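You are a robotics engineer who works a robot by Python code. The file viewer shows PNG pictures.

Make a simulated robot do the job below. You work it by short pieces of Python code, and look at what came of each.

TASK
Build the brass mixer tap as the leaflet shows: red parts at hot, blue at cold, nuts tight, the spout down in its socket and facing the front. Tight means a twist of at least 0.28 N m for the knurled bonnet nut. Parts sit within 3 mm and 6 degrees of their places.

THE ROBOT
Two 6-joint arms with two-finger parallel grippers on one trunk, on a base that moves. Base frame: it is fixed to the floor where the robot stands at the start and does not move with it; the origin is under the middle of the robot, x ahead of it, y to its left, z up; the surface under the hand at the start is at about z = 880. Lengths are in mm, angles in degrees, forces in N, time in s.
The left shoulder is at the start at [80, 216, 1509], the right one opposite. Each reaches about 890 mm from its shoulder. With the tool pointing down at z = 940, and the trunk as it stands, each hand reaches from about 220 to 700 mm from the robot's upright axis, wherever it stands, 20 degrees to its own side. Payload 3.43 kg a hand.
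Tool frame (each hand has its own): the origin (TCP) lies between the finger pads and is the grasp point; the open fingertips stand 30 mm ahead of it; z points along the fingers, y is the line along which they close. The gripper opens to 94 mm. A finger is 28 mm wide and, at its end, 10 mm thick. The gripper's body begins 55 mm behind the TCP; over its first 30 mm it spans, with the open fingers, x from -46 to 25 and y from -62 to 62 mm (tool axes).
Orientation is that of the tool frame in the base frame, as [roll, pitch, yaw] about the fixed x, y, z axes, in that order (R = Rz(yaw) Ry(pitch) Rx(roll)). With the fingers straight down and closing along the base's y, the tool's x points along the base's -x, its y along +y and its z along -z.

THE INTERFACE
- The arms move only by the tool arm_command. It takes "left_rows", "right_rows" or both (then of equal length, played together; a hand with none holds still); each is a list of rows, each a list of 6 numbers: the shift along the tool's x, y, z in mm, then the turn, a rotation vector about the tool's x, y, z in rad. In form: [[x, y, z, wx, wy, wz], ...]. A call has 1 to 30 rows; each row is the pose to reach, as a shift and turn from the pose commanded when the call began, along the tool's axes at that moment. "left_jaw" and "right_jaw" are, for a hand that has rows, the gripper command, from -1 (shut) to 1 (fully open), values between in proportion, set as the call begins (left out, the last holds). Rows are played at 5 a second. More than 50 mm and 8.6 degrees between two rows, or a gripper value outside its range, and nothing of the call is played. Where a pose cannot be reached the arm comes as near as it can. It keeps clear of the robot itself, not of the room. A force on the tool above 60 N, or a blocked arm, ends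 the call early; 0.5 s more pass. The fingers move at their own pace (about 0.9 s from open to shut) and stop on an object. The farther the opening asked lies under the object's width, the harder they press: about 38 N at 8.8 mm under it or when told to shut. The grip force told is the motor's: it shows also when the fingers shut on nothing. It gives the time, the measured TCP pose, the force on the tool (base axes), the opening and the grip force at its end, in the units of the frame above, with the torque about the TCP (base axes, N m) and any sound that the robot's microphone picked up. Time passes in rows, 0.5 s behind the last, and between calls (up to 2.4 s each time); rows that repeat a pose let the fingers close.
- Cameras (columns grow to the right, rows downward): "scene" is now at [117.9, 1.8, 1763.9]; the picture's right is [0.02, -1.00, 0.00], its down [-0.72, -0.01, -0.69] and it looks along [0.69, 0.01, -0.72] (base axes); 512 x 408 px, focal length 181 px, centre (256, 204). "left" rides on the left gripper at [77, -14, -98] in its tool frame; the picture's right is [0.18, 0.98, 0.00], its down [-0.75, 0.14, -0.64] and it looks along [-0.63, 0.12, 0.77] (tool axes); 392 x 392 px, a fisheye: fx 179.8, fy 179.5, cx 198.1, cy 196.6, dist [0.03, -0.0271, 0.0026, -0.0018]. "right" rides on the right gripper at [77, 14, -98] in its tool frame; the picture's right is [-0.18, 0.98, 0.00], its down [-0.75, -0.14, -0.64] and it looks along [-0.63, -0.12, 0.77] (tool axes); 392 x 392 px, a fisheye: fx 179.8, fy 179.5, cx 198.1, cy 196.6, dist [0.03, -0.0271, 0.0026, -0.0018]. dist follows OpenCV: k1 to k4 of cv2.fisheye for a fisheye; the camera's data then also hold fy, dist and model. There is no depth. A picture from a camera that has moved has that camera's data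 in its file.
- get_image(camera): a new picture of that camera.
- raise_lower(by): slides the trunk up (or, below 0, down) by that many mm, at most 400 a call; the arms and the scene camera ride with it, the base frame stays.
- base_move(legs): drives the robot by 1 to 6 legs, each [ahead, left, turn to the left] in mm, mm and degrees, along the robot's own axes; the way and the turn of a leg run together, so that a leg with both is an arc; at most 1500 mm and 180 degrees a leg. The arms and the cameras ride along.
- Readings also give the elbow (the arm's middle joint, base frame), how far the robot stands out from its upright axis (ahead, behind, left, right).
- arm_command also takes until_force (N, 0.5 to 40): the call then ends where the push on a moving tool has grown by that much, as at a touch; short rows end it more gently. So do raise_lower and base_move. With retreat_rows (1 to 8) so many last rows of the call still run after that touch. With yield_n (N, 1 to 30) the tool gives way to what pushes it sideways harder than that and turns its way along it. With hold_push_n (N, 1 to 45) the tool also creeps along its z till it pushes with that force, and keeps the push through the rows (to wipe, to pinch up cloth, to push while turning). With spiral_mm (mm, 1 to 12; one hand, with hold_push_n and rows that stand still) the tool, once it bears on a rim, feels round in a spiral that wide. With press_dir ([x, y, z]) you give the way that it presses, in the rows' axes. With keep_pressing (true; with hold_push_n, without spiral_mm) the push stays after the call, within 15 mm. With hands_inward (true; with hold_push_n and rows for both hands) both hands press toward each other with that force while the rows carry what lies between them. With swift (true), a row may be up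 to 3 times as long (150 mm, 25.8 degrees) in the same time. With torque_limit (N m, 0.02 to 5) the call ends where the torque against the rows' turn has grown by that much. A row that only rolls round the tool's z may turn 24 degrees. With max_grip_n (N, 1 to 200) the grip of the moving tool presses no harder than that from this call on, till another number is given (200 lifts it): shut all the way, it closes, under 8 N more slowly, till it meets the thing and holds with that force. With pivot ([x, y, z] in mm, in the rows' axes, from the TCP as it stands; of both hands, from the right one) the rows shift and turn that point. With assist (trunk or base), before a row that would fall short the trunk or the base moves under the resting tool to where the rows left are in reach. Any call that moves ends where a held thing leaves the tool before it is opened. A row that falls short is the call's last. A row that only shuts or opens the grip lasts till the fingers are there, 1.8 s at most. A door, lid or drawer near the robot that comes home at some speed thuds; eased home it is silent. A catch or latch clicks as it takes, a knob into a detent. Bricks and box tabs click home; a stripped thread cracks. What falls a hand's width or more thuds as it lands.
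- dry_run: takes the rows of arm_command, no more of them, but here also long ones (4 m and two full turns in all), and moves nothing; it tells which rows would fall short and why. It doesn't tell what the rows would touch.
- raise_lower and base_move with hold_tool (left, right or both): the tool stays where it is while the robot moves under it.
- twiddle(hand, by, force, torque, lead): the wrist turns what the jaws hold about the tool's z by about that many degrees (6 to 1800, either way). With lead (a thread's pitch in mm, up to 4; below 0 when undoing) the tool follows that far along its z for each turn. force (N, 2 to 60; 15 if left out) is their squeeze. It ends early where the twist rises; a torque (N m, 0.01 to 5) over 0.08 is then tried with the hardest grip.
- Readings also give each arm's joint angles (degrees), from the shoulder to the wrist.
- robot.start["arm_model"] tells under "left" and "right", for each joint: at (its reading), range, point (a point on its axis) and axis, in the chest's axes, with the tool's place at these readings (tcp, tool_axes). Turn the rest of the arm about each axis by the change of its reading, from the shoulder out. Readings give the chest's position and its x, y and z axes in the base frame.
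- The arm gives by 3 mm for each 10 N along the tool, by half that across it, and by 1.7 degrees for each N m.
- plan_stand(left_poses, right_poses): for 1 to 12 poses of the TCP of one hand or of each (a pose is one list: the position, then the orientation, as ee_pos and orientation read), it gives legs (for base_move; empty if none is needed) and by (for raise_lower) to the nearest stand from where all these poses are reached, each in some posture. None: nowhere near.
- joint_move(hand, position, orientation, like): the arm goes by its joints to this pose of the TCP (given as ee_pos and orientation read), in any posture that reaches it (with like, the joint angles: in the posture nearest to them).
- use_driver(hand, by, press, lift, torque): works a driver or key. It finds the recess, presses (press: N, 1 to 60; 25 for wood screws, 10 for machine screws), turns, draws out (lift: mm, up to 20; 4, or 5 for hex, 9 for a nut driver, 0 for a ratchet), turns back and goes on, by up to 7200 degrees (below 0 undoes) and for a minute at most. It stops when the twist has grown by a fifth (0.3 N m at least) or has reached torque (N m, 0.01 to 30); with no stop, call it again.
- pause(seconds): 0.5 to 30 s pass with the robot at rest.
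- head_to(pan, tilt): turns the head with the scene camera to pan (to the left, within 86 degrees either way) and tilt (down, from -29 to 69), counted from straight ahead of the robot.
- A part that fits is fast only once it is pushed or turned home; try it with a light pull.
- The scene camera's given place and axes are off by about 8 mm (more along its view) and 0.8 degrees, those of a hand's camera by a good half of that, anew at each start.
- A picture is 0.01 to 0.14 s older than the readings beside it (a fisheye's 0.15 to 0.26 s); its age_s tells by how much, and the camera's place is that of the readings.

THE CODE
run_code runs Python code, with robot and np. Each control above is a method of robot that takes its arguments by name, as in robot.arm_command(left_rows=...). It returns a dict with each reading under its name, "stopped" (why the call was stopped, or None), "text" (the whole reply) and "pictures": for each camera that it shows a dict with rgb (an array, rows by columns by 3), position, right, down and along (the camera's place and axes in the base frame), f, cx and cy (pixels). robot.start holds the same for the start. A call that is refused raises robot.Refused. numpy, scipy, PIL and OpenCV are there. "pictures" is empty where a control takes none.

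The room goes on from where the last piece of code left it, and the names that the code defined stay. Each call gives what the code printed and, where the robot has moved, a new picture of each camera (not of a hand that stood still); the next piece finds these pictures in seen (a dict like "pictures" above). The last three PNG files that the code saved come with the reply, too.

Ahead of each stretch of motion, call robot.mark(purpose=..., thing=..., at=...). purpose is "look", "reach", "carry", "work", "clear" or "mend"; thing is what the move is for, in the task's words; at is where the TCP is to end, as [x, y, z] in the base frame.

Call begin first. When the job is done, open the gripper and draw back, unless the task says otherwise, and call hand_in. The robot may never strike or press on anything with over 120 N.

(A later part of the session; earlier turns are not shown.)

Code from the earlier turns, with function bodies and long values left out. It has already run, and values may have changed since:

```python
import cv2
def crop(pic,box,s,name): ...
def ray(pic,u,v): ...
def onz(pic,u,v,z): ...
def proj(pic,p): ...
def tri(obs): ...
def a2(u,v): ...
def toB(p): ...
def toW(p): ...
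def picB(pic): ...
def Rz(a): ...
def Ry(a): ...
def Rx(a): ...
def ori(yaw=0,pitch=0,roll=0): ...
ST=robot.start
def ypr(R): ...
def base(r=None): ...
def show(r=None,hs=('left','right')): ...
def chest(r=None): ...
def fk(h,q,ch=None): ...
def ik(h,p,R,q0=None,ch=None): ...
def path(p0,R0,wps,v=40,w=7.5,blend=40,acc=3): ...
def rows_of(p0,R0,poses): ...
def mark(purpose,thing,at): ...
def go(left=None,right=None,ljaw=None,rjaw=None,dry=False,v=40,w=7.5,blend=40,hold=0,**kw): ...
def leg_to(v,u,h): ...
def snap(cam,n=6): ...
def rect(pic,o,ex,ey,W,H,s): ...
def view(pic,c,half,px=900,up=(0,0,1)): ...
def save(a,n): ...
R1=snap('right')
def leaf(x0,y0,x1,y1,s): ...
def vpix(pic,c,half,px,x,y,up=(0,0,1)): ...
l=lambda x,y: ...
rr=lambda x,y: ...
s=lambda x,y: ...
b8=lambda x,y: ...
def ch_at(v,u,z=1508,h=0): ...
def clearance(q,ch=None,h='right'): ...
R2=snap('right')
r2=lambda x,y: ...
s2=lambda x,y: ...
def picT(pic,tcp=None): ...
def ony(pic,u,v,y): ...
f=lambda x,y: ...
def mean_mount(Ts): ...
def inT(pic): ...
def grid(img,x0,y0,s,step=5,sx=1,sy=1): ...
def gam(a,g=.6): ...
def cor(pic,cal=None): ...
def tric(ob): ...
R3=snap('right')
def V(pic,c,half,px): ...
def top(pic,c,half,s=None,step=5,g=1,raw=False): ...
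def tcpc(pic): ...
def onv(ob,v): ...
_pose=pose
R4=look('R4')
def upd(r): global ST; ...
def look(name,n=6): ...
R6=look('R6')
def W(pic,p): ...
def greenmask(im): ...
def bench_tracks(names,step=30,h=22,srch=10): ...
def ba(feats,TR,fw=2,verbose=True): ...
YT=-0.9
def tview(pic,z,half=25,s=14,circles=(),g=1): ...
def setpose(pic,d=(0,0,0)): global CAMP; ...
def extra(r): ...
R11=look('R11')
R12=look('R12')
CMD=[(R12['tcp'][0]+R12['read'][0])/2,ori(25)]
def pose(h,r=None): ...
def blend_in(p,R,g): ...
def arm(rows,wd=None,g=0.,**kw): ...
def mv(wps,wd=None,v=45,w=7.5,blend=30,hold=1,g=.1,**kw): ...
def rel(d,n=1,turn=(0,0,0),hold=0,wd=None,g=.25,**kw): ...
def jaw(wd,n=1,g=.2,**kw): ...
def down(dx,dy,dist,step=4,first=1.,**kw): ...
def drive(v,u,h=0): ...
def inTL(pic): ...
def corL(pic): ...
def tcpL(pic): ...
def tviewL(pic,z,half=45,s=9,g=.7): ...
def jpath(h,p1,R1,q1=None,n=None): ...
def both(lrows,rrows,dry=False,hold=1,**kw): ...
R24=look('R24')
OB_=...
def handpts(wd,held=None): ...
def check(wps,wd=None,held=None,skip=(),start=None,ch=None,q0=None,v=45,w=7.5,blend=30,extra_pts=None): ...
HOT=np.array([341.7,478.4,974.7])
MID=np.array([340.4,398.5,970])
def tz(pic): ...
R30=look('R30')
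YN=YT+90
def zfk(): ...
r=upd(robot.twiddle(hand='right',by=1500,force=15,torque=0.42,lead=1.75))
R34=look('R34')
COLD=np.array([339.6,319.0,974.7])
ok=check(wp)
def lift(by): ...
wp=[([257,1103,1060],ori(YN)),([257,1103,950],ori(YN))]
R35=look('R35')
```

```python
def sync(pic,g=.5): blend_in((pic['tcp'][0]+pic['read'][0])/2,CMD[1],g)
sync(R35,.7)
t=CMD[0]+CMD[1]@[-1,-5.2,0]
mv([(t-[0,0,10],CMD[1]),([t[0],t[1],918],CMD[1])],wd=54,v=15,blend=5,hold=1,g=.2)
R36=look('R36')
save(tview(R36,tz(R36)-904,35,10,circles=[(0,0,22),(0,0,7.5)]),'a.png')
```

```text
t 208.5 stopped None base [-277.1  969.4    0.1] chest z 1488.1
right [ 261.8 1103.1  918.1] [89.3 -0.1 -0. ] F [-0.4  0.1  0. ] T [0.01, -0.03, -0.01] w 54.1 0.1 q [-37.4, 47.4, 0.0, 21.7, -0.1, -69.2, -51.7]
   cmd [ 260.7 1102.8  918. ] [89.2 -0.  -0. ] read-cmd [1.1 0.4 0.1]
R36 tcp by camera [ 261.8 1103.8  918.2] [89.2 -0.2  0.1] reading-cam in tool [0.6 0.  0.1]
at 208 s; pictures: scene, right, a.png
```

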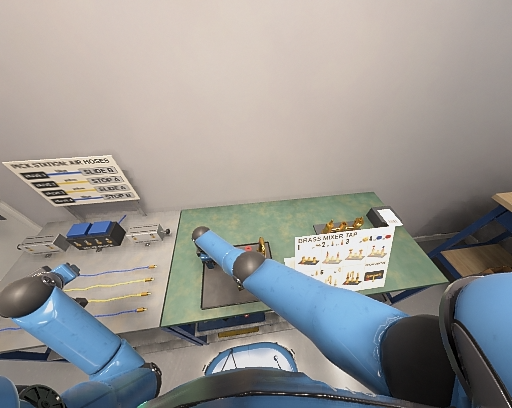

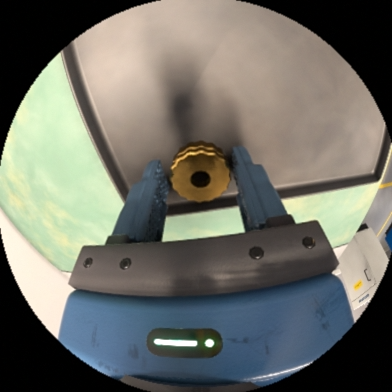

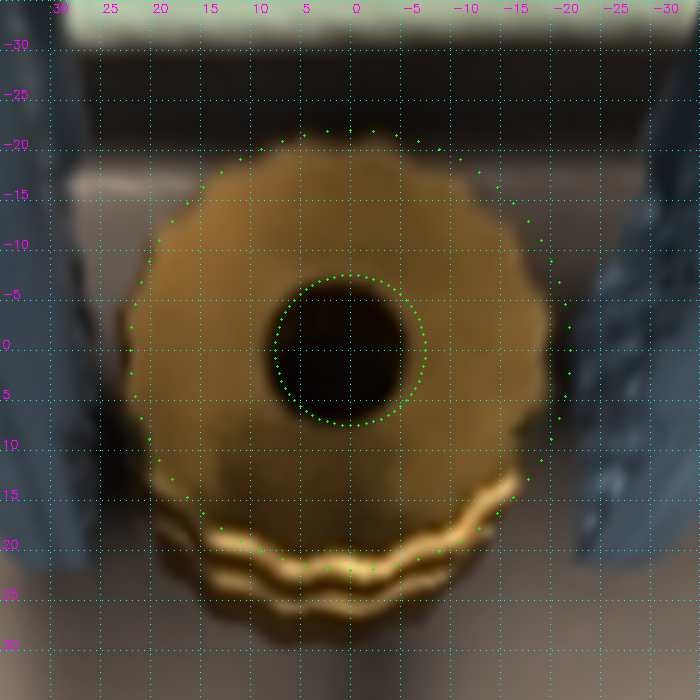

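```python
sync(R36,.5)
jaw(0)
assert 39<ST['right_grip_width']<46
del OB_['nutB']
mark('carry','second bonnet nut to the hot pillar',[342,478.5,1003])
wp=[([262,1100,1020],ori(YN)),([362,900,1105],ori(YN)),([360,700,1100],ori(YN)),([HOT[0]+.5,HOT[1]+30,1082],ori(YN)),([HOT[0]+.5,HOT[1],1057],ori(YN))]
ok=check(wp,held=(22,34.5),skip=('hotstem',)); check(wp,held=(22,34.5)); go(right=wp,dry=True,v=45,blend=30)
assert ok
mv(wp,hold=3)
R37=look('R37')
save(np.hstack([tview(R37,tz(R37)-HOT[2],35,10,circles=[(0,0,17.2),(0,0,11.8)]),tview(R37,14.3,35,10,circles=[(0,0,22),(0,0,7.5)],g=.6)]),'a.png')
```

```text
t 209.6 stopped None base [-277.1  969.4    0.1] chest z 1488.1
right [ 262.4 1103.2  918.5] [89.3  0.2 -0.1] F [-0.2 -0.6  0.4] T [-0.05, 0.05, 0.01] w 43.6 38.1 q [-37.3, 47.1, 0.0, 22.5, 0.2, -69.5, -51.9]
   >> left_mean force: [0.13, 0.19, -0.21]
   >> right_mean force: [0.03, 0.09, 0.17]
   cmd [ 261.5 1103.1  918.2] [89.2  0.  -0. ] read-cmd [0.9 0.  0.3]
rows 20 forearm clearance 45.7 ik err 0.0 wrist -112.0 elbow 33.0 roll -116.0 -52.0 {}
rows 20 forearm clearance 45.7 ik err 0.0 wrist -112.0 elbow 33.0 roll -116.0 -52.0 {'hotstem': 8}
20 every row is in reach
t 214.4 stopped None base [-277.1  969.4    0.1] chest z 1488.1
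right [ 341.5  476.3 1056.1] [89.4  0.3 -0. ] F [-0.2 -0.1 -1.4] T [0.03, 0.01, -0.01] w 43.6 38.2 q [27.6, 45.2, 0.0, 51.8, 0.2, -97.1, -116.6]
   >> left_mean force: [0.2, -0.15, -0.24]
   >> right_mean force: [-0.16, -0.04, -1.56]
   cmd [ 342.2  478.1 1057. ] [89.1  0.   0. ] read-cmd [-0.7 -1.8 -0.9]
R37 tcp by camera [ 342.4  476.3 1056.4] [89.2  0.2  0.1] reading-cam in tool [0.  1.  0.3]
at 214 s; pictures: scene, right, a.png
```

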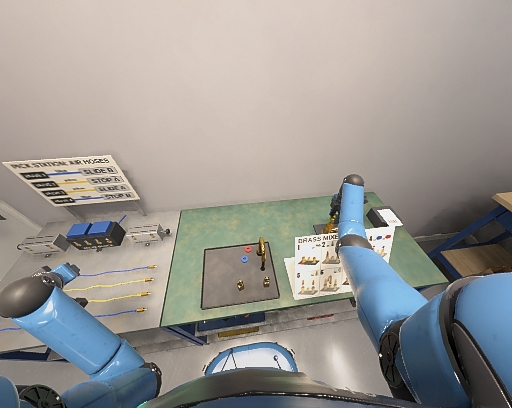

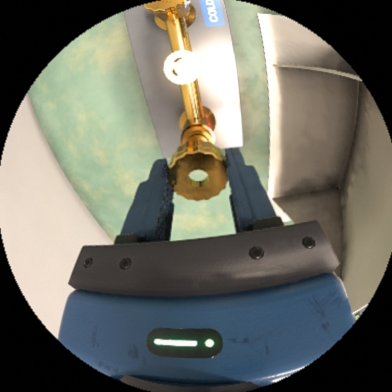

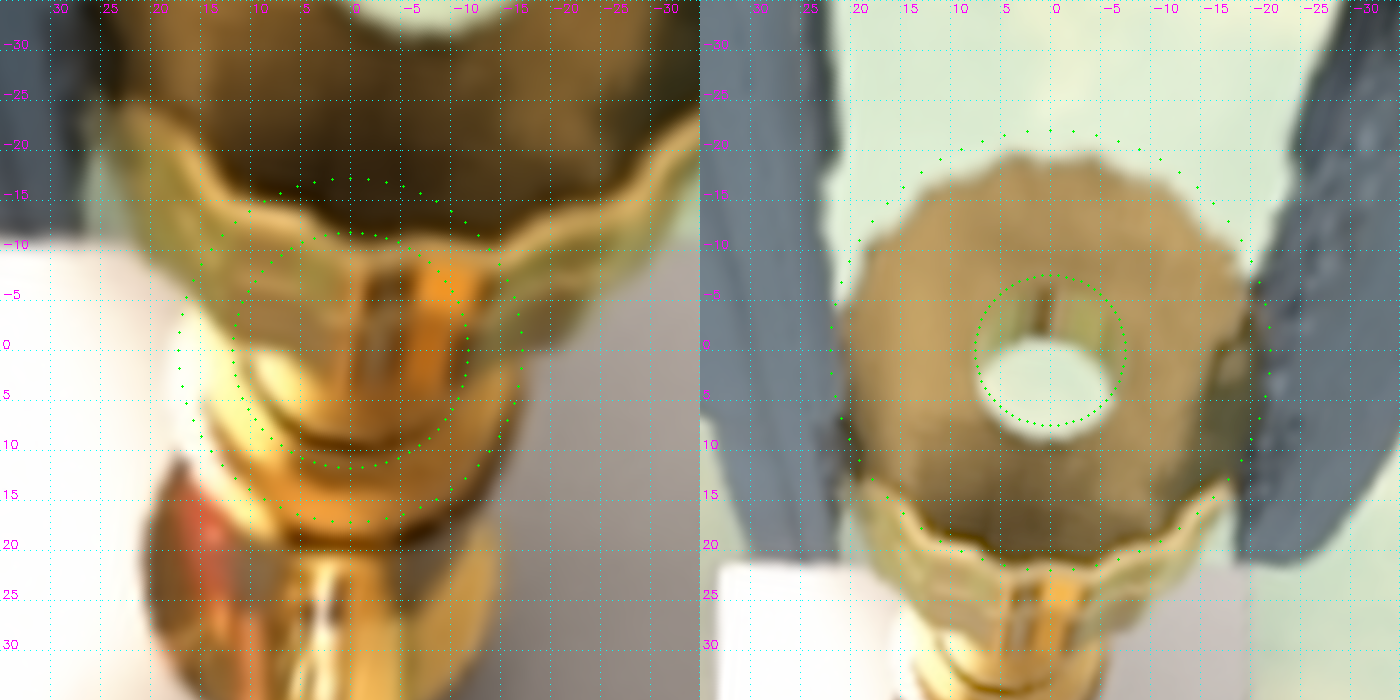

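```python
down(-1.6,-0.3,63,step=5,until_force=5); print(zfk(),clearance(np.array(ST['right_joint angles'])))
R38=look('R38')
save(np.hstack([view(cor(R38),HOT+[0,0,10],45,700),tview(R38,14.3,35,10,circles=[(0,0,22),(0,0,7.5)],g=.6)]),'a.png')
```

```text
t 217.6 stopped stopped in row 13 (right hand): the force on the tool changed by as much as was asked; the commanded pose now lies on the row's line, as far along as the tool got base [-277.1  969.4    0.1] chest z 1488.1
right [ 342.9  479.6 1003.2] [89.4  0.3 -0. ] F [-0.1  0.2 -2.4] T [-0.01, -0.03, 0.0] w 43.6 37.3 q [27.3, 46.4, 0.0, 40.0, 0.2, -86.5, -116.4]
   >> stopped in row 13 (right hand): the force on the tool changed by as much as was asked; the commanded pose now lies on the row's line, as far along as the tool got
   cmd [ 342.9  479.6 1003.2] [89.4  0.3 -0. ] read-cmd [0. 0. 0.]
[ 341.3  479.4 1003.5] 38.5
R38 tcp by camera [ 343.1  480.  1003.6] [89.2  0.2 -0. ] reading-cam in tool [0.4 0.2 0.4]
at 218 s; pictures: scene, right, a.png
```

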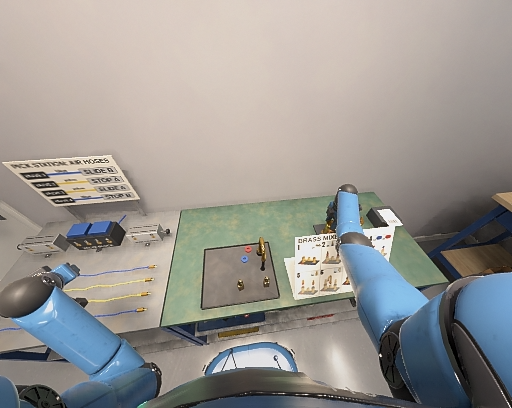

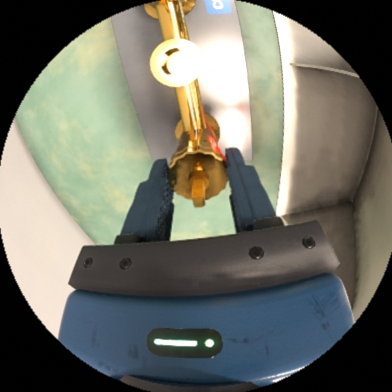

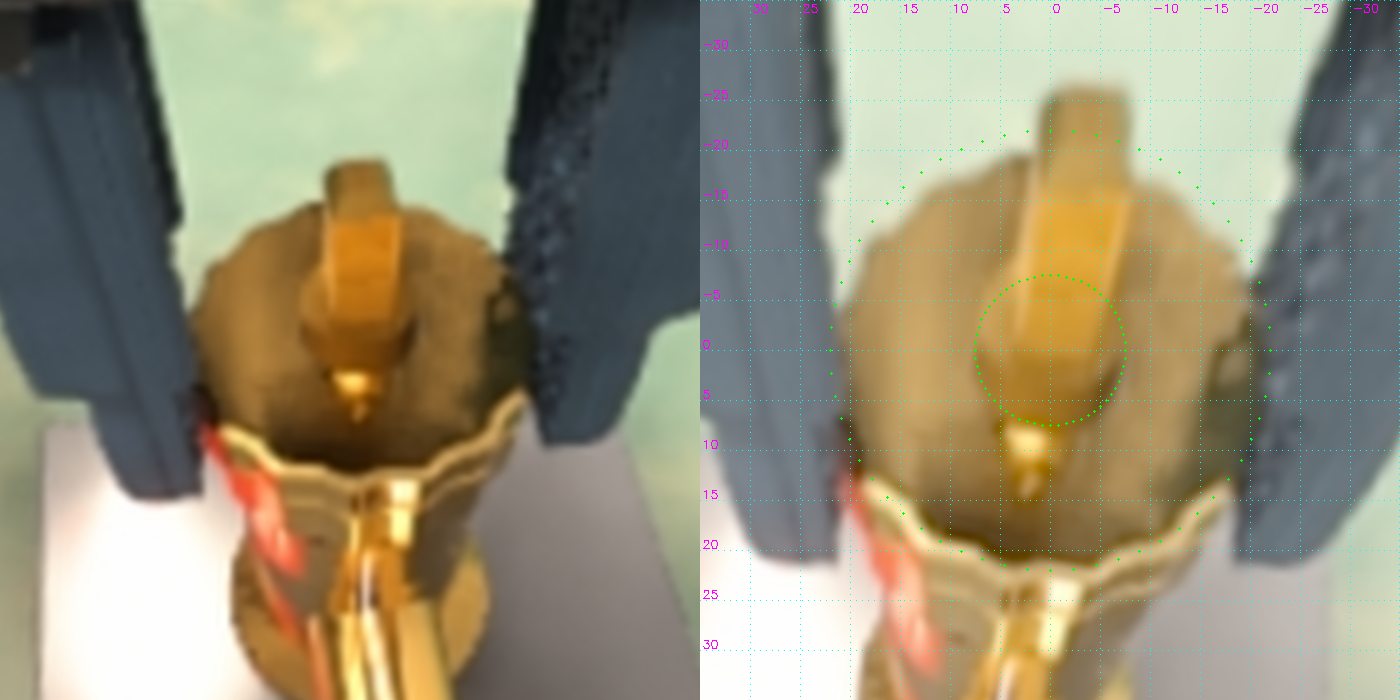

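```python
mark('work','screw on the hot bonnet nut',[342.5,479,998])
r=arm([[0,0,0,0,0,np.radians(a)] for a in np.r_[8,np.arange(20,261,20)]],hold_push_n=4,torque_limit=0.25,pivot=[0.5,0,0]); print(zfk())
assert not r['stopped']
r=upd(robot.twiddle(hand='right',by=1500,force=15,torque=0.42,lead=1.75)); show(r,['right']); extra(r); print(zfk())
blend_in(*_pose('right'),1.)
R39=look('R39')
save(np.hstack([view(cor(R39),HOT+[0,0,10],45,700),tview(R39,14.3,35,10,circles=[(0,0,22),(0,0,7.5)],g=.6)]),'a.png')
save(np.hstack([top(R11,[302,916,894],25,12),top(R12,[302,916,894],25,12),top(R12,[250,940,894],25,12)]),'b.png')
save(view(cor(R30),[275,930,890],50,800),'c.png')
```

```text
t 221.1 stopped None base [-277.1  969.4    0.1] chest z 1488.2
right [ 341.8  479.8 1001.7] [-171.2   -0.1    0.1] F [ 3.1 -0.4  2.7] T [0.01, 0.04, 0.04] w 43.6 38.1 q [27.3, 46.2, 0.0, 40.2, 0.1, -86.3, 144.1]
   cmd [ 341.8  479.8 1001.7] [-171.2   -0.1    0.1] read-cmd [0. 0. 0.]
[ 342.1  478.7 1002.7]
t 272.6 stopped the twist at the wrist rose to the torque asked for base [-277.1  969.4    0.1] chest z 1488.2
right [343.2 478.1 998.7] [-41.8  -0.1   0.2] F [-0.8  1.   0.7] T [0.03, 0.01, 0.02] w 66.5 0.0 q [27.3, 46.7, 0.0, 38.7, 0.2, -85.4, 14.7]
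   >> left_mean force: [0.1, 0.09, 0.21]
   >> right_mean force: [-0.26, 0.33, 0.66]
   >> fingers rolled: 825.0
   >> strokes: 8
[342.8 478.3 999.4]
R39 tcp by camera [342.2 478.3 999.6] [-41.9  -0.1   0.2] reading-cam in tool [-0.9  0.5  0.9]
at 273 s; pictures: scene, right, a.png, b.png, c.png
```

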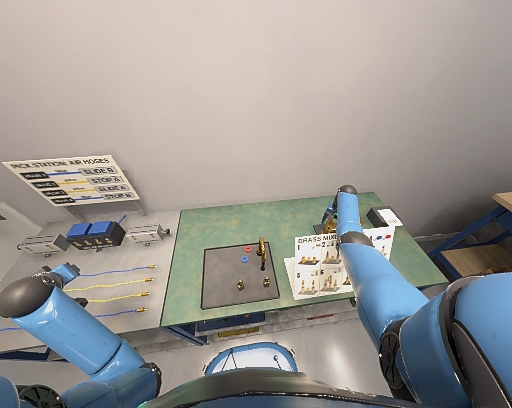

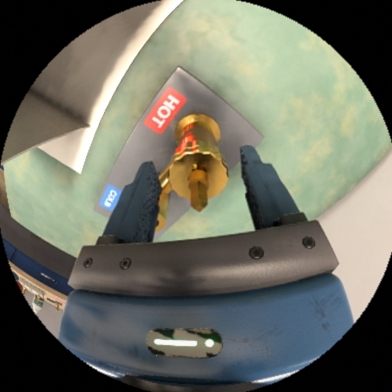

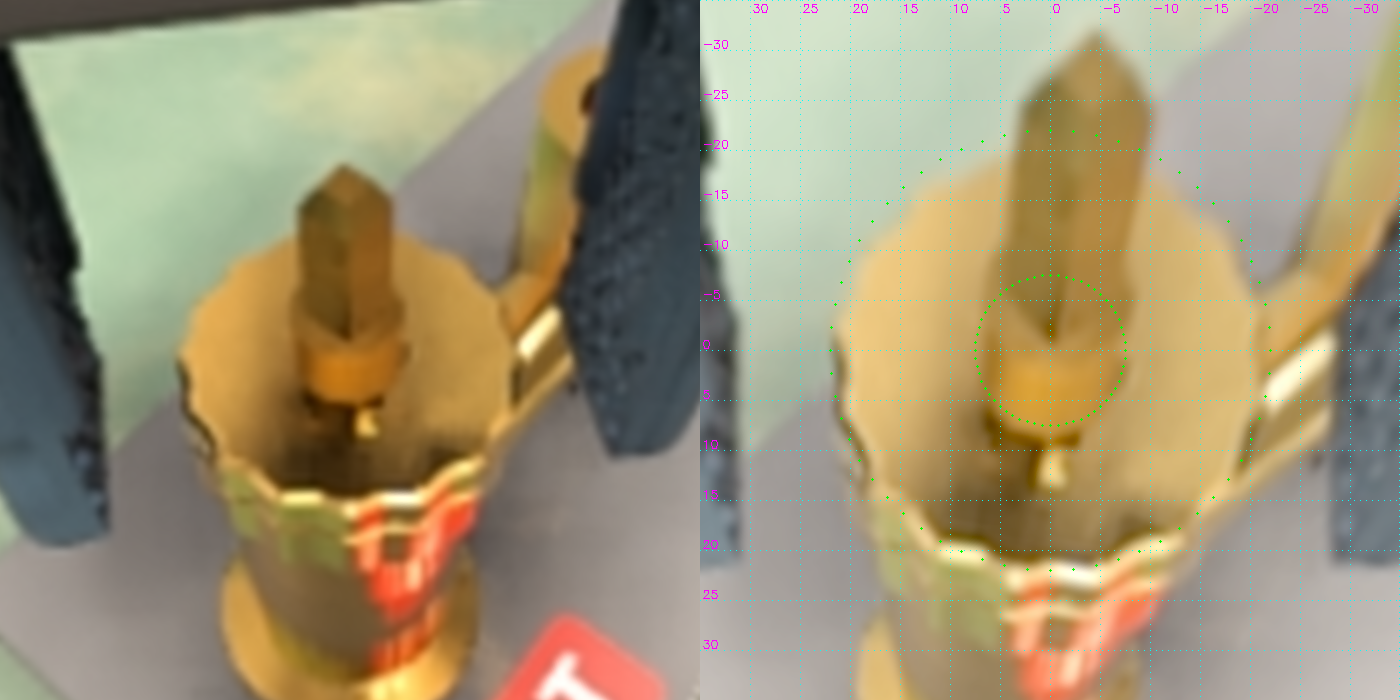

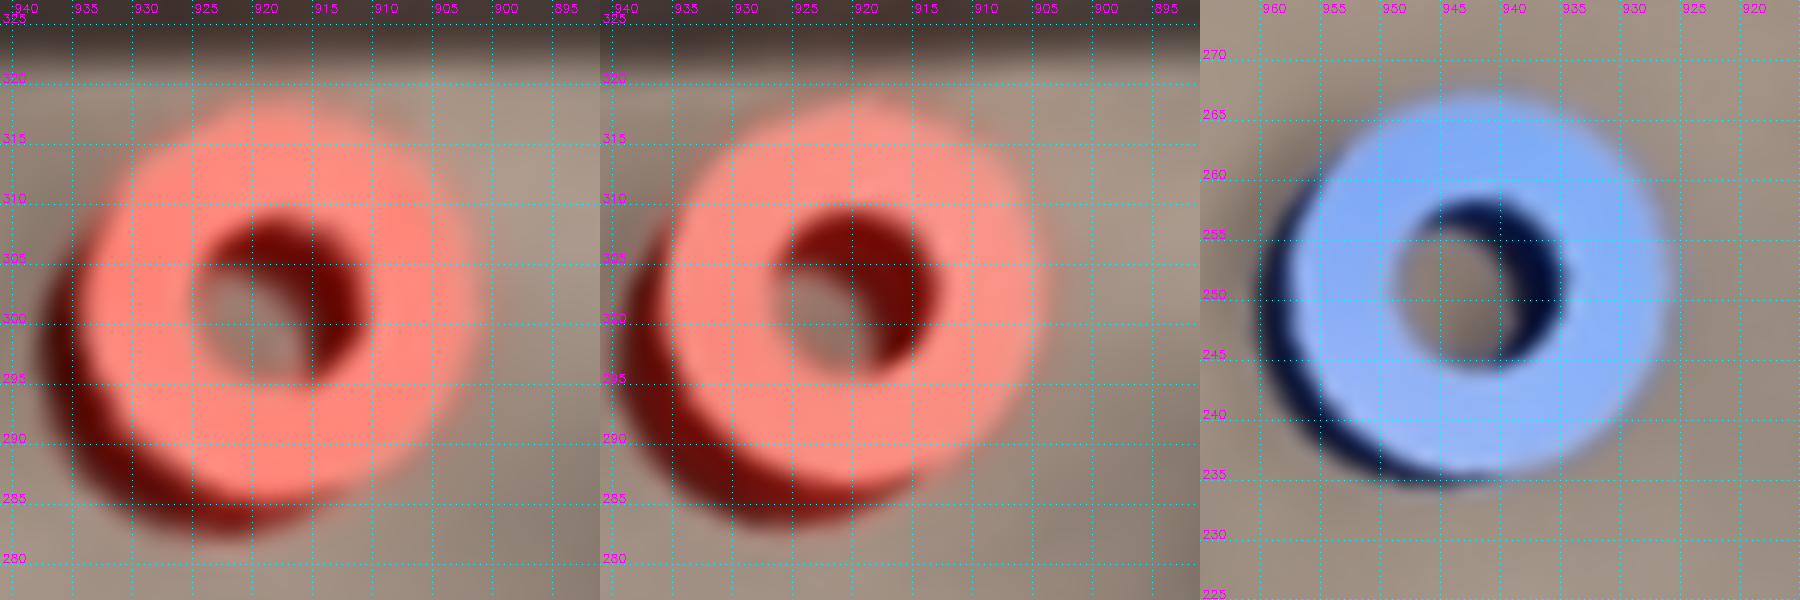

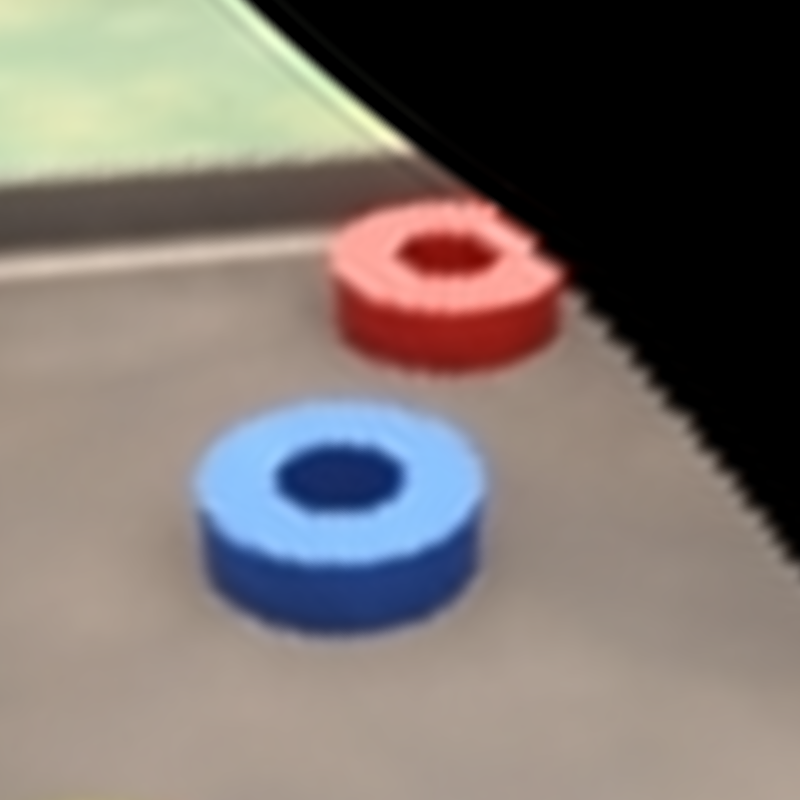

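```python
pl,Rl=_pose('left',R24['st'])
save(grid(rect(cor(R24),pl+Rl@[20,-100,40],Rl[:,1],-Rl[:,2],200,240,4),-100,40,4,10,1,-1),'a.png')
def overlay(pic,c,half,px,pts,col=(0,255,0)):
    q=cor(pic); im=view(q,c,half,px); c=np.array(c,float); d=c-q['position']; D=np.linalg.norm(d); d/=D
    ex=np.cross(d,[0,0,1]); ex/=np.linalg.norm(ex); ey=np.cross(d,ex); Y=np.array(pts)-q['position']
    for x,y in zip(Y@ex/(Y@d)*D,Y@ey/(Y@d)*D): cv2.circle(im,(int(round((x/half+1)*px/2)),int(round((y/half+1)*px/2))),2,col,-1)
    return im
def spout(v,u,yaw,Ra=44,zc=1003,z0=884,zend=975):
    pts=[[0,0,z] for z in np.arange(z0,zc,8)]+[[-Ra+Ra*np.cos(a),0,zc+Ra*np.sin(a)] for a in np.linspace(0,np.pi,18)]+[[-2*Ra,0,z] for z in np.arange(zc,zend,-7)]
    return np.array(pts)@Rz(yaw).T+[v,u,0]
sp=spout(277,859,0.5)
ims=[overlay(p,[235,860,975],115,600,sp) for p in(R1,R2,R3,R4,R6,R11)]
save(np.vstack([np.hstack(ims[:3]),np.hstack(ims[3:])]),'b.png')
save(np.hstack([top(R11,[290,895,884],60,7,10),top(R6,[290,895,884],60,7,10)]),'c.png')
```

```text
at 273 s; pictures: a.png, b.png, c.png
```

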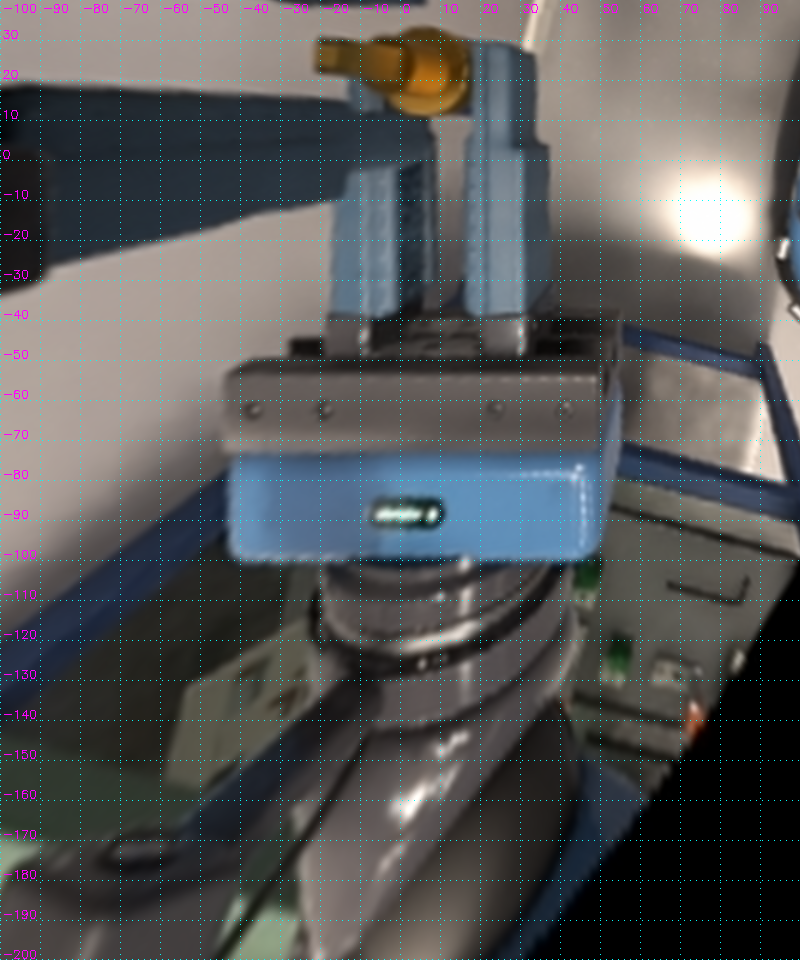

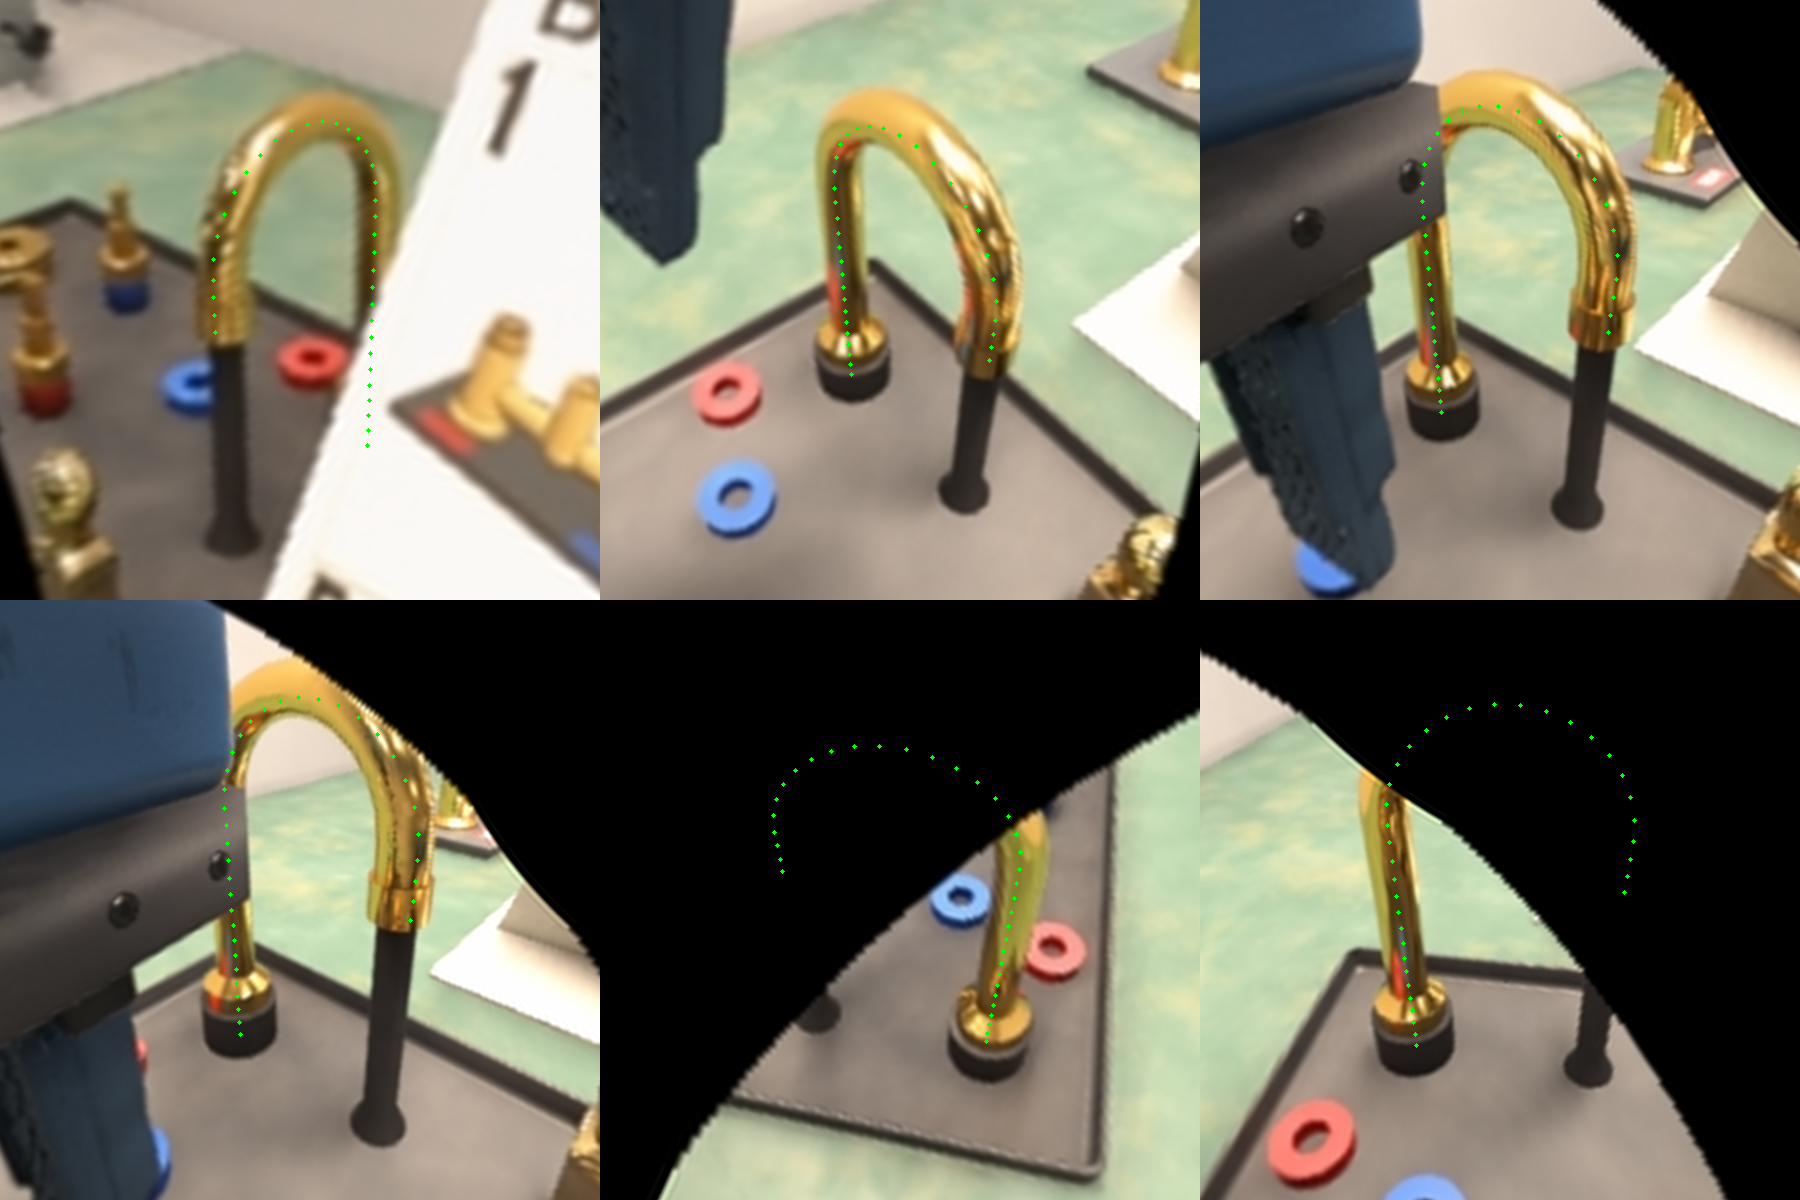

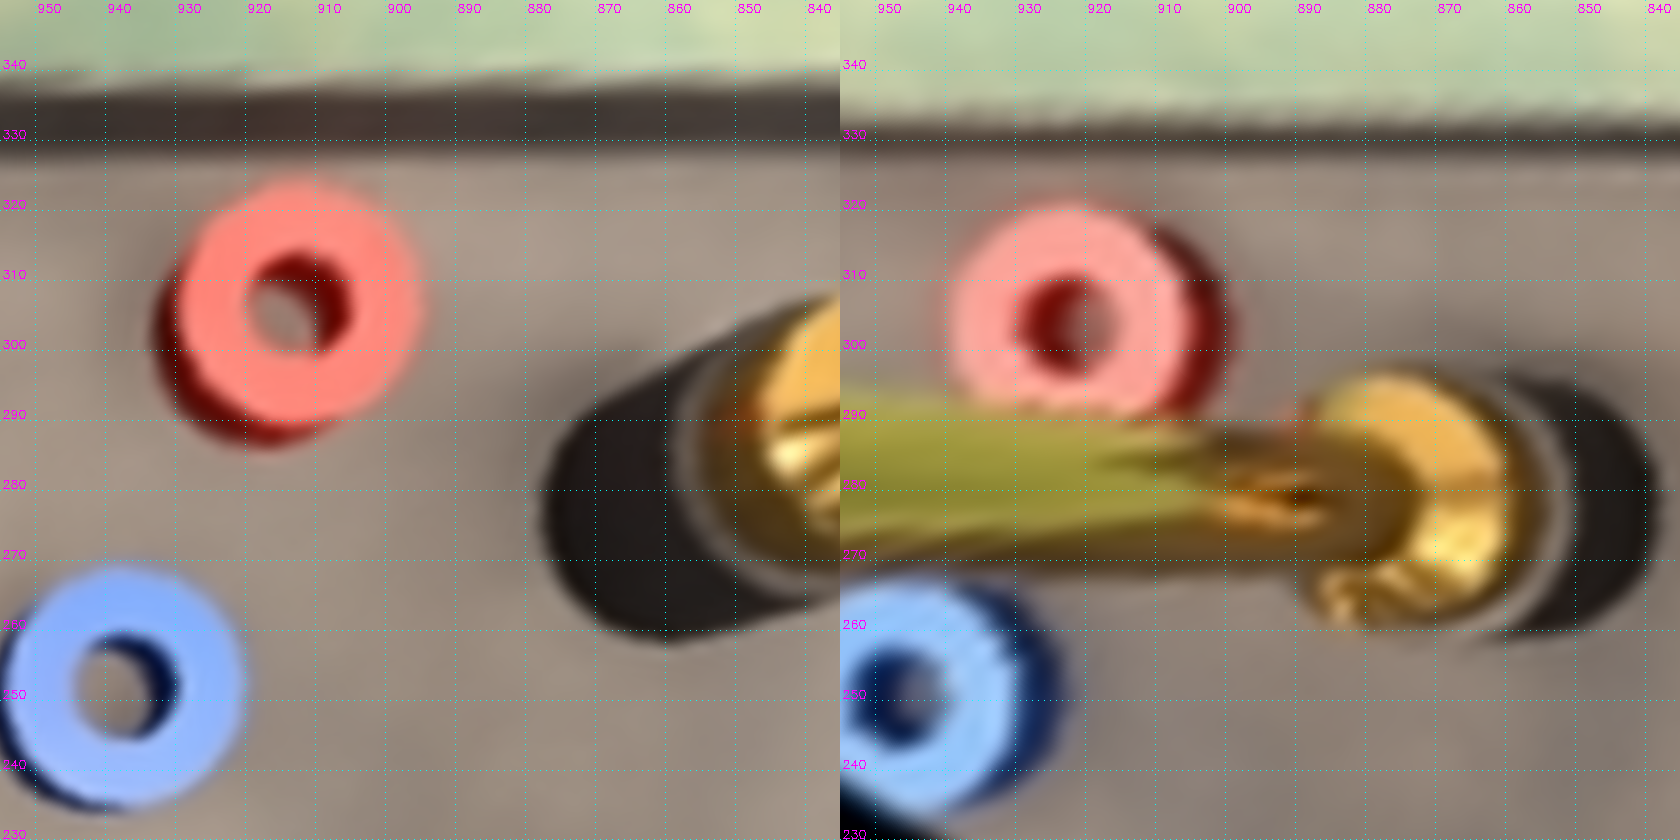

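```python
def handpts(wd,held=None):
    pts=[[x,y,z] for x in(-46,-28,-10,8,26) for y in np.linspace(-49,49,7) for z in(-48,-75,-100,-135)]
    pts+=[[x,y,z] for x in(60,85,115) for y in(-10,14,40) for z in(-75,-105,-140)]
    pts+=[[x,s_*y,z] for x in(-14,0,14) for s_ in(-1,1) for y,z in((wd/2+1,30),(wd/2+11,30),(wd/2+1,4),(wd/2+16,4),(wd/2+16,-25),(wd/2+16,-50))]
    if held is not None: pts+=[[held[0]*np.cos(a),held[0]*np.sin(a),z] for a in np.arange(8)*np.pi/4 for z in(held[1],(held[1]+20)/2)]+[[0,0,held[1]]]
    return np.array(pts,float)
OB_['hot'][3]=985; HOT=np.array([342.6,478.6,974.7])
for k in('sp1','sp2','sp3','sp4'): del OB_[k]
OB_['spH']=[277.5,858,19,920]
for i,v_ in enumerate(np.linspace(277.5,191,9)): OB_['sp%d'%i]=[v_,858,10,1063]
blend_in(*R39['tcp'],.5)
mark('reach','red ring',[303.5,929,916])
wp=[([343,478.5,1075],ori(-35)),([355,700,1095],ori(-12)),([350,915,1095],ori(0)),([304,932,1050],ori(0)),([303.5,929,945],ori(0))]
check(wp); check([([303.5,929,916],ori(0))],start=(np.array([303.5,929,945.]),ori(0)))
assert check(wp,skip=('hot',))
mv(wp,hold=2,g=.2)
R40=look('R40')
save(tview(R40,tz(R40)-894,60,8,circles=[(0,-12,16),(0,-12,7.2)]),'a.png')
```

```text
rows 18 forearm clearance 41.8 ik err 0.0 wrist -112.0 elbow 43.0 roll 7.0 20.0 {'hot': 8, 'hotstem': 24, 'mid': 23, 'redring': 21, 'bluering': 36, 'spH': 10, 'sp0': 12, 'sp1': 15, 'sp2': 21, 'sp3': 29, 'sp4': 39}
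rows 3 forearm clearance 78.3 ik err 0.0 wrist -87.0 elbow 52.0 roll 20.0 20.0 {'redring': 4, 'bluering': 29, 'spH': 6, 'sp0': 12, 'sp1': 15, 'sp2': 21, 'sp3': 29, 'sp4': 39}
rows 18 forearm clearance 41.8 ik err 0.0 wrist -112.0 elbow 43.0 roll 7.0 20.0 {'hotstem': 24, 'mid': 23, 'redring': 21, 'bluering': 36, 'spH': 10, 'sp0': 12, 'sp1': 15, 'sp2': 21, 'sp3': 29, 'sp4': 39}
t 276.7 stopped None base [-277.1  969.4    0.1] chest z 1488.2
right [304.5 928.4 942.1] [ 0.1  0.1 -0. ] F [ 0.2 -0.1  0.7] T [0.02, -0.03, -0.01] w 66.5 0.1 q [-19.3, 29.9, 0.0, 58.6, 0.0, -88.3, 19.4]
   >> left_mean force: [-0.03, 0.12, -0.25]
   >> right_mean force: [-0.16, 0.18, -0.2]
   cmd [303.7 928.9 944.4] [0. 0. 0.] read-cmd [ 0.8 -0.5 -2.3]
R40 tcp by camera [304.7 929.5 942.9] [0.  0.1 0.1] reading-cam in tool [ 0.2 -1.1  0.8]
at 277 s; pictures: scene, right, a.png
```

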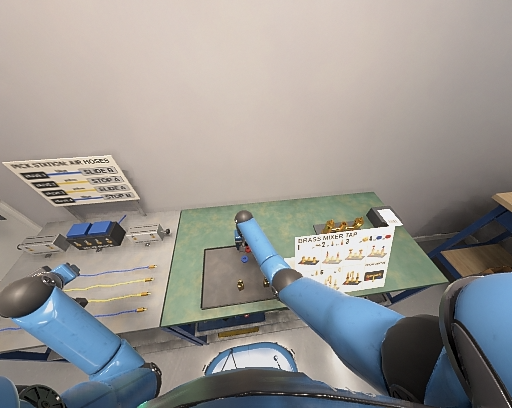

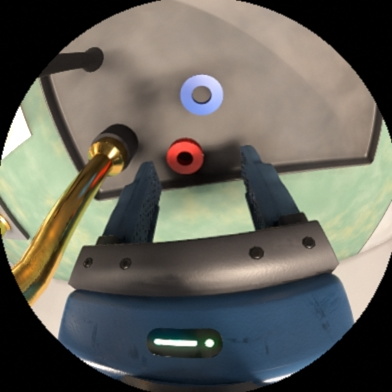

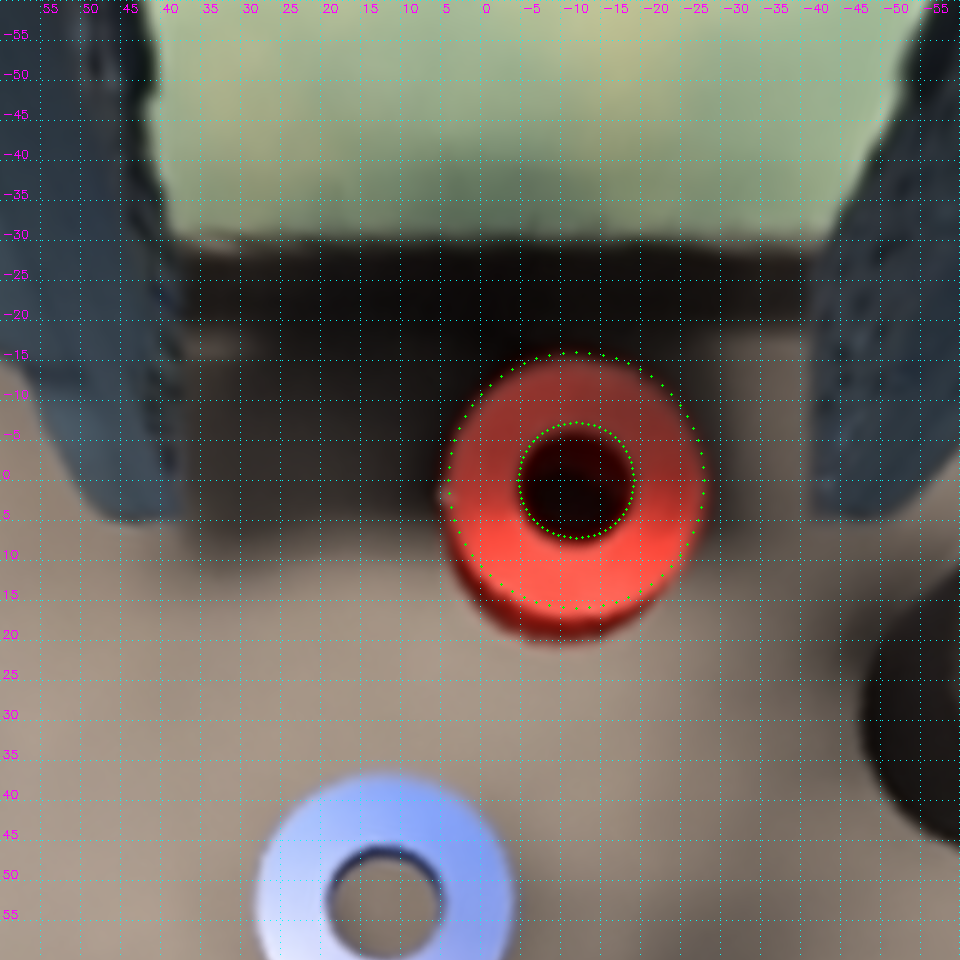

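```python
sync(R40,.7)
mv([([CMD[0][0]-.5,CMD[0][1],916.3],ori(0))],v=18,hold=0,g=.2)
jaw(0)
R41=look('R41')
save(tview(R41,tz(R41)-894,30,12,circles=[(0,0,16),(0,0,7.2)],g=.7),'a.png')
```

```text
t 277.8 stopped None base [-277.1  969.4    0.1] chest z 1488.2
right [303.7 929.6 918.8] [ 0.1  0.1 -0. ] F [ 0.5  0.8 -0.3] T [0.02, -0.01, -0.03] w 66.5 0.1 q [-19.3, 30.6, 0.0, 53.0, 0.0, -83.5, 19.4]
   cmd [303.8 929.1 916.8] [0. 0. 0.] read-cmd [-0.1  0.5  2. ]
t 278.8 stopped None base [-277.1  969.4    0.1] chest z 1488.2
right [304.1 929.6 918.7] [ 0.1  0.1 -0. ] F [-0.2 -0.8 -0.3] T [-0.01, -0.03, -0.03] w 30.8 38.3 q [-19.3, 30.7, 0.0, 52.8, 0.0, -83.4, 19.4]
   >> left_mean force: [-0.25, -0.01, 0.0]
   >> right_mean force: [-0.16, -0.27, 0.08]
   cmd [303.9 929.2 917.2] [0. 0. 0.] read-cmd [0.2 0.4 1.5]
R41 tcp by camera [302.8 930.1 917.9] [ 0.1  0.1 -0. ] reading-cam in tool [-1.3 -0.5 -0.8]
at 279 s; pictures: scene, right, a.png
```

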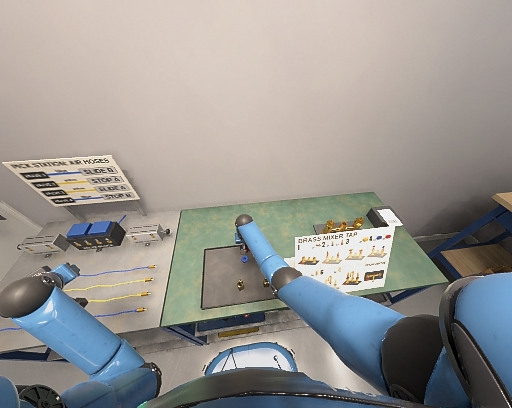

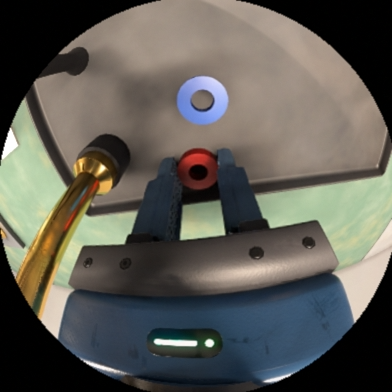

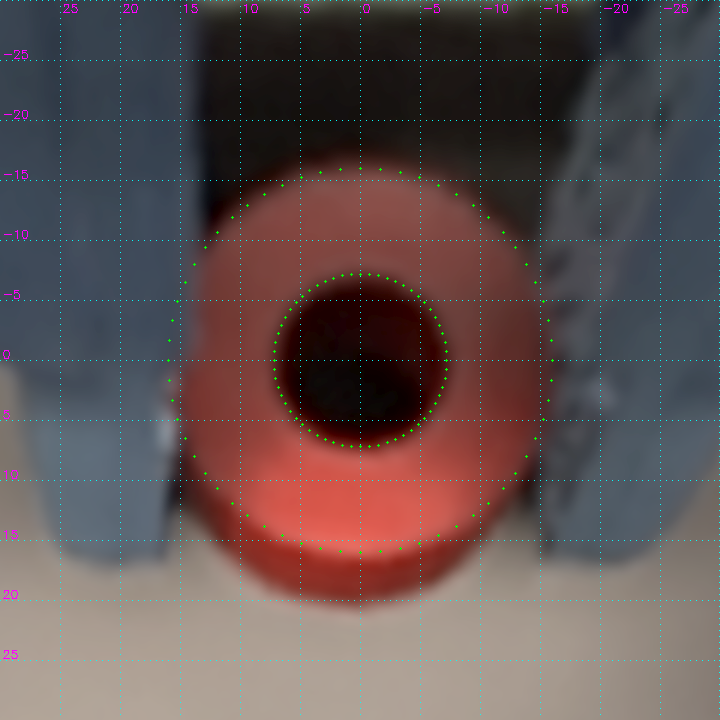

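```python
sync(R41,.5); del OB_['redring']
mark('carry','red ring to the hot stem',[342.5,478.6,1018])
wp=[([306,932,1010],ori(0)),([352,915,1085],ori(0)),([350,700,1085],ori(YT)),([HOT[0],HOT[1]+25,1078],ori(YT)),([HOT[0],HOT[1],1056],ori(YT))]
check(wp,held=(16,34))
assert check(wp,held=(16,34),skip=('hotstem',))
mv(wp,hold=3)
R42=look('R42')
save(np.hstack([tview(R42,tz(R42)-984,35,10,circles=[(0,0,22),(0,0,7.3)]),tview(R42,24,35,10,circles=[(0,0,16),(0,0,7.2)],g=.7)]),'a.png')
```

```text
rows 17 forearm clearance 38.0 ik err 0.0 wrist -111.0 elbow 52.0 roll -26.0 20.0 {'hot': 37, 'hotstem': 7, 'bluering': 22, 'spH': 23, 'sp0': 13, 'sp1': 15, 'sp2': 21, 'sp3': 30, 'sp4': 39, 'easel': 35}
rows 17 forearm clearance 38.0 ik err 0.0 wrist -111.0 elbow 52.0 roll -26.0 20.0 {'hot': 37, 'bluering': 22, 'spH': 23, 'sp0': 13, 'sp1': 15, 'sp2': 21, 'sp3': 30, 'sp4': 39, 'easel': 35}
t 282.9 stopped None base [-277.1  969.4    0.1] chest z 1488.2
right [ 341.9  479.6 1055.5] [-0.8 -0.1  0. ] F [-0.1  0.5  0. ] T [0.01, 0.01, -0.02] w 30.8 37.7 q [27.2, 45.0, 0.0, 52.2, -0.1, -97.2, -26.2]
   >> left_mean force: [-0.07, 0.25, 0.21]
   >> right_mean force: [-0.2, -0.26, -0.35]
   cmd [ 342.5  478.6 1056. ] [-0.9 -0.  -0. ] read-cmd [-0.7  0.9 -0.5]
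R42 tcp by camera [ 341.2  479.  1055.6] [-0.8 -0.1 -0.1] reading-cam in tool [-0.6  0.6  0.1]
at 283 s; pictures: scene, right, a.png
```

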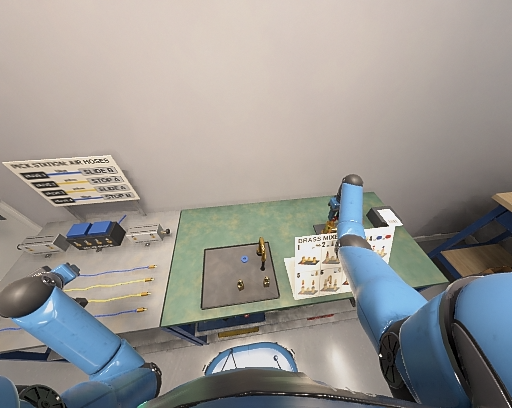

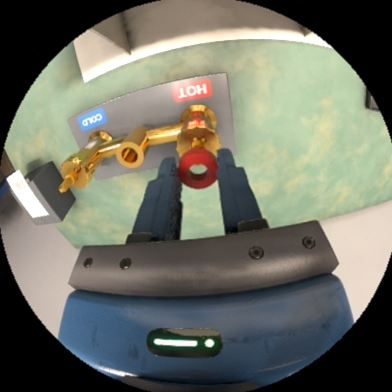

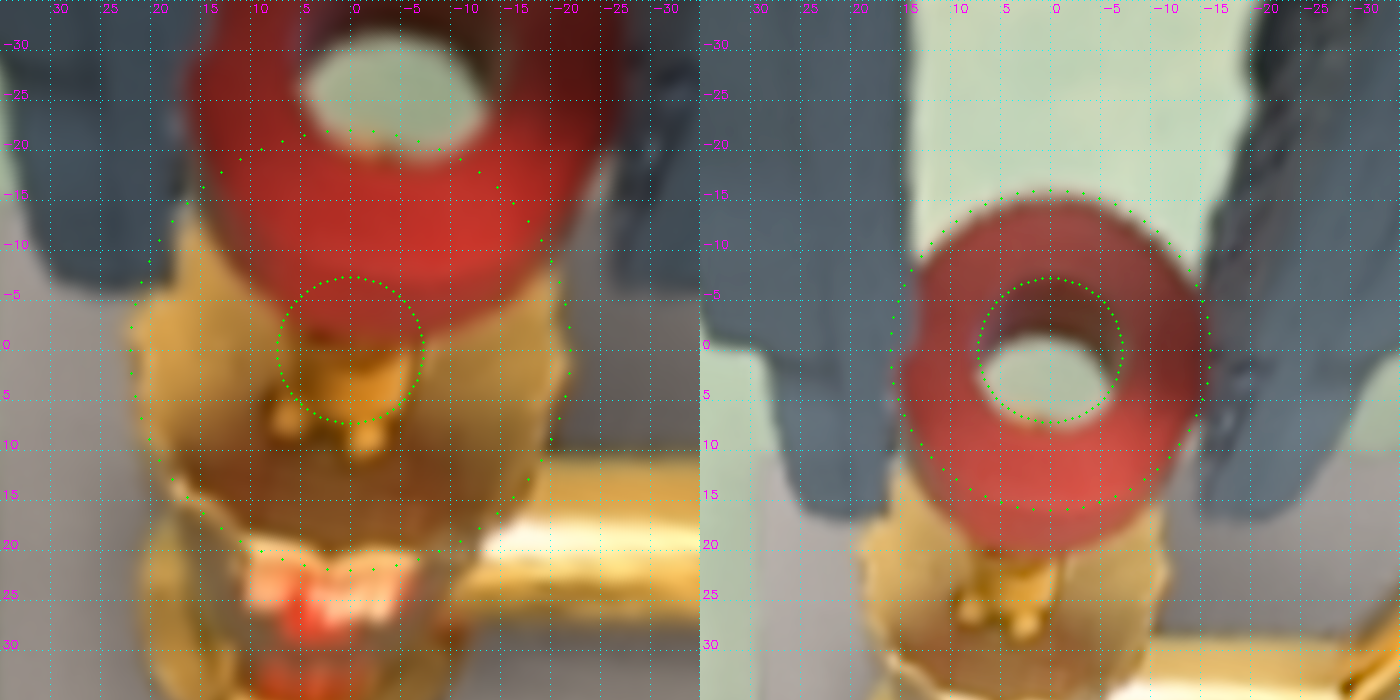

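```python
down(-0.8,0.2,45,step=5,until_force=5)
R43=look('R43')
save(np.hstack([view(cor(R43),HOT+[0,0,18],40,700),tview(R43,24,35,10,circles=[(0,0,16),(0,0,7.2)],g=.7)]),'a.png')
```

```text
t 285.6 stopped stopped in row 10 (right hand): the force on the tool changed by as much as was asked; the commanded pose now lies on the row's line, as far along as the tool got base [-277.1  969.3    0.1] chest z 1488.4
right [ 343.8  479.  1016.2] [-0.8 -0.   0. ] F [ 1.   0.4 -0.2] T [0.05, 0.01, 0.01] w 30.8 37.5 q [27.1, 45.7, 0.0, 43.9, 0.0, -89.7, -26.2]
   >> stopped in row 10 (right hand): the force on the tool changed by as much as was asked; the commanded pose now lies on the row's line, as far along as the tool got
   cmd [ 343.8  479.  1016.2] [-0.8 -0.  -0. ] read-cmd [0. 0. 0.]
R43 tcp by camera [ 342.4  478.6 1017.8] [-0.8  0.   0.1] reading-cam in tool [-1.4  0.5  1.6]
at 286 s; pictures: scene, right, a.png
```

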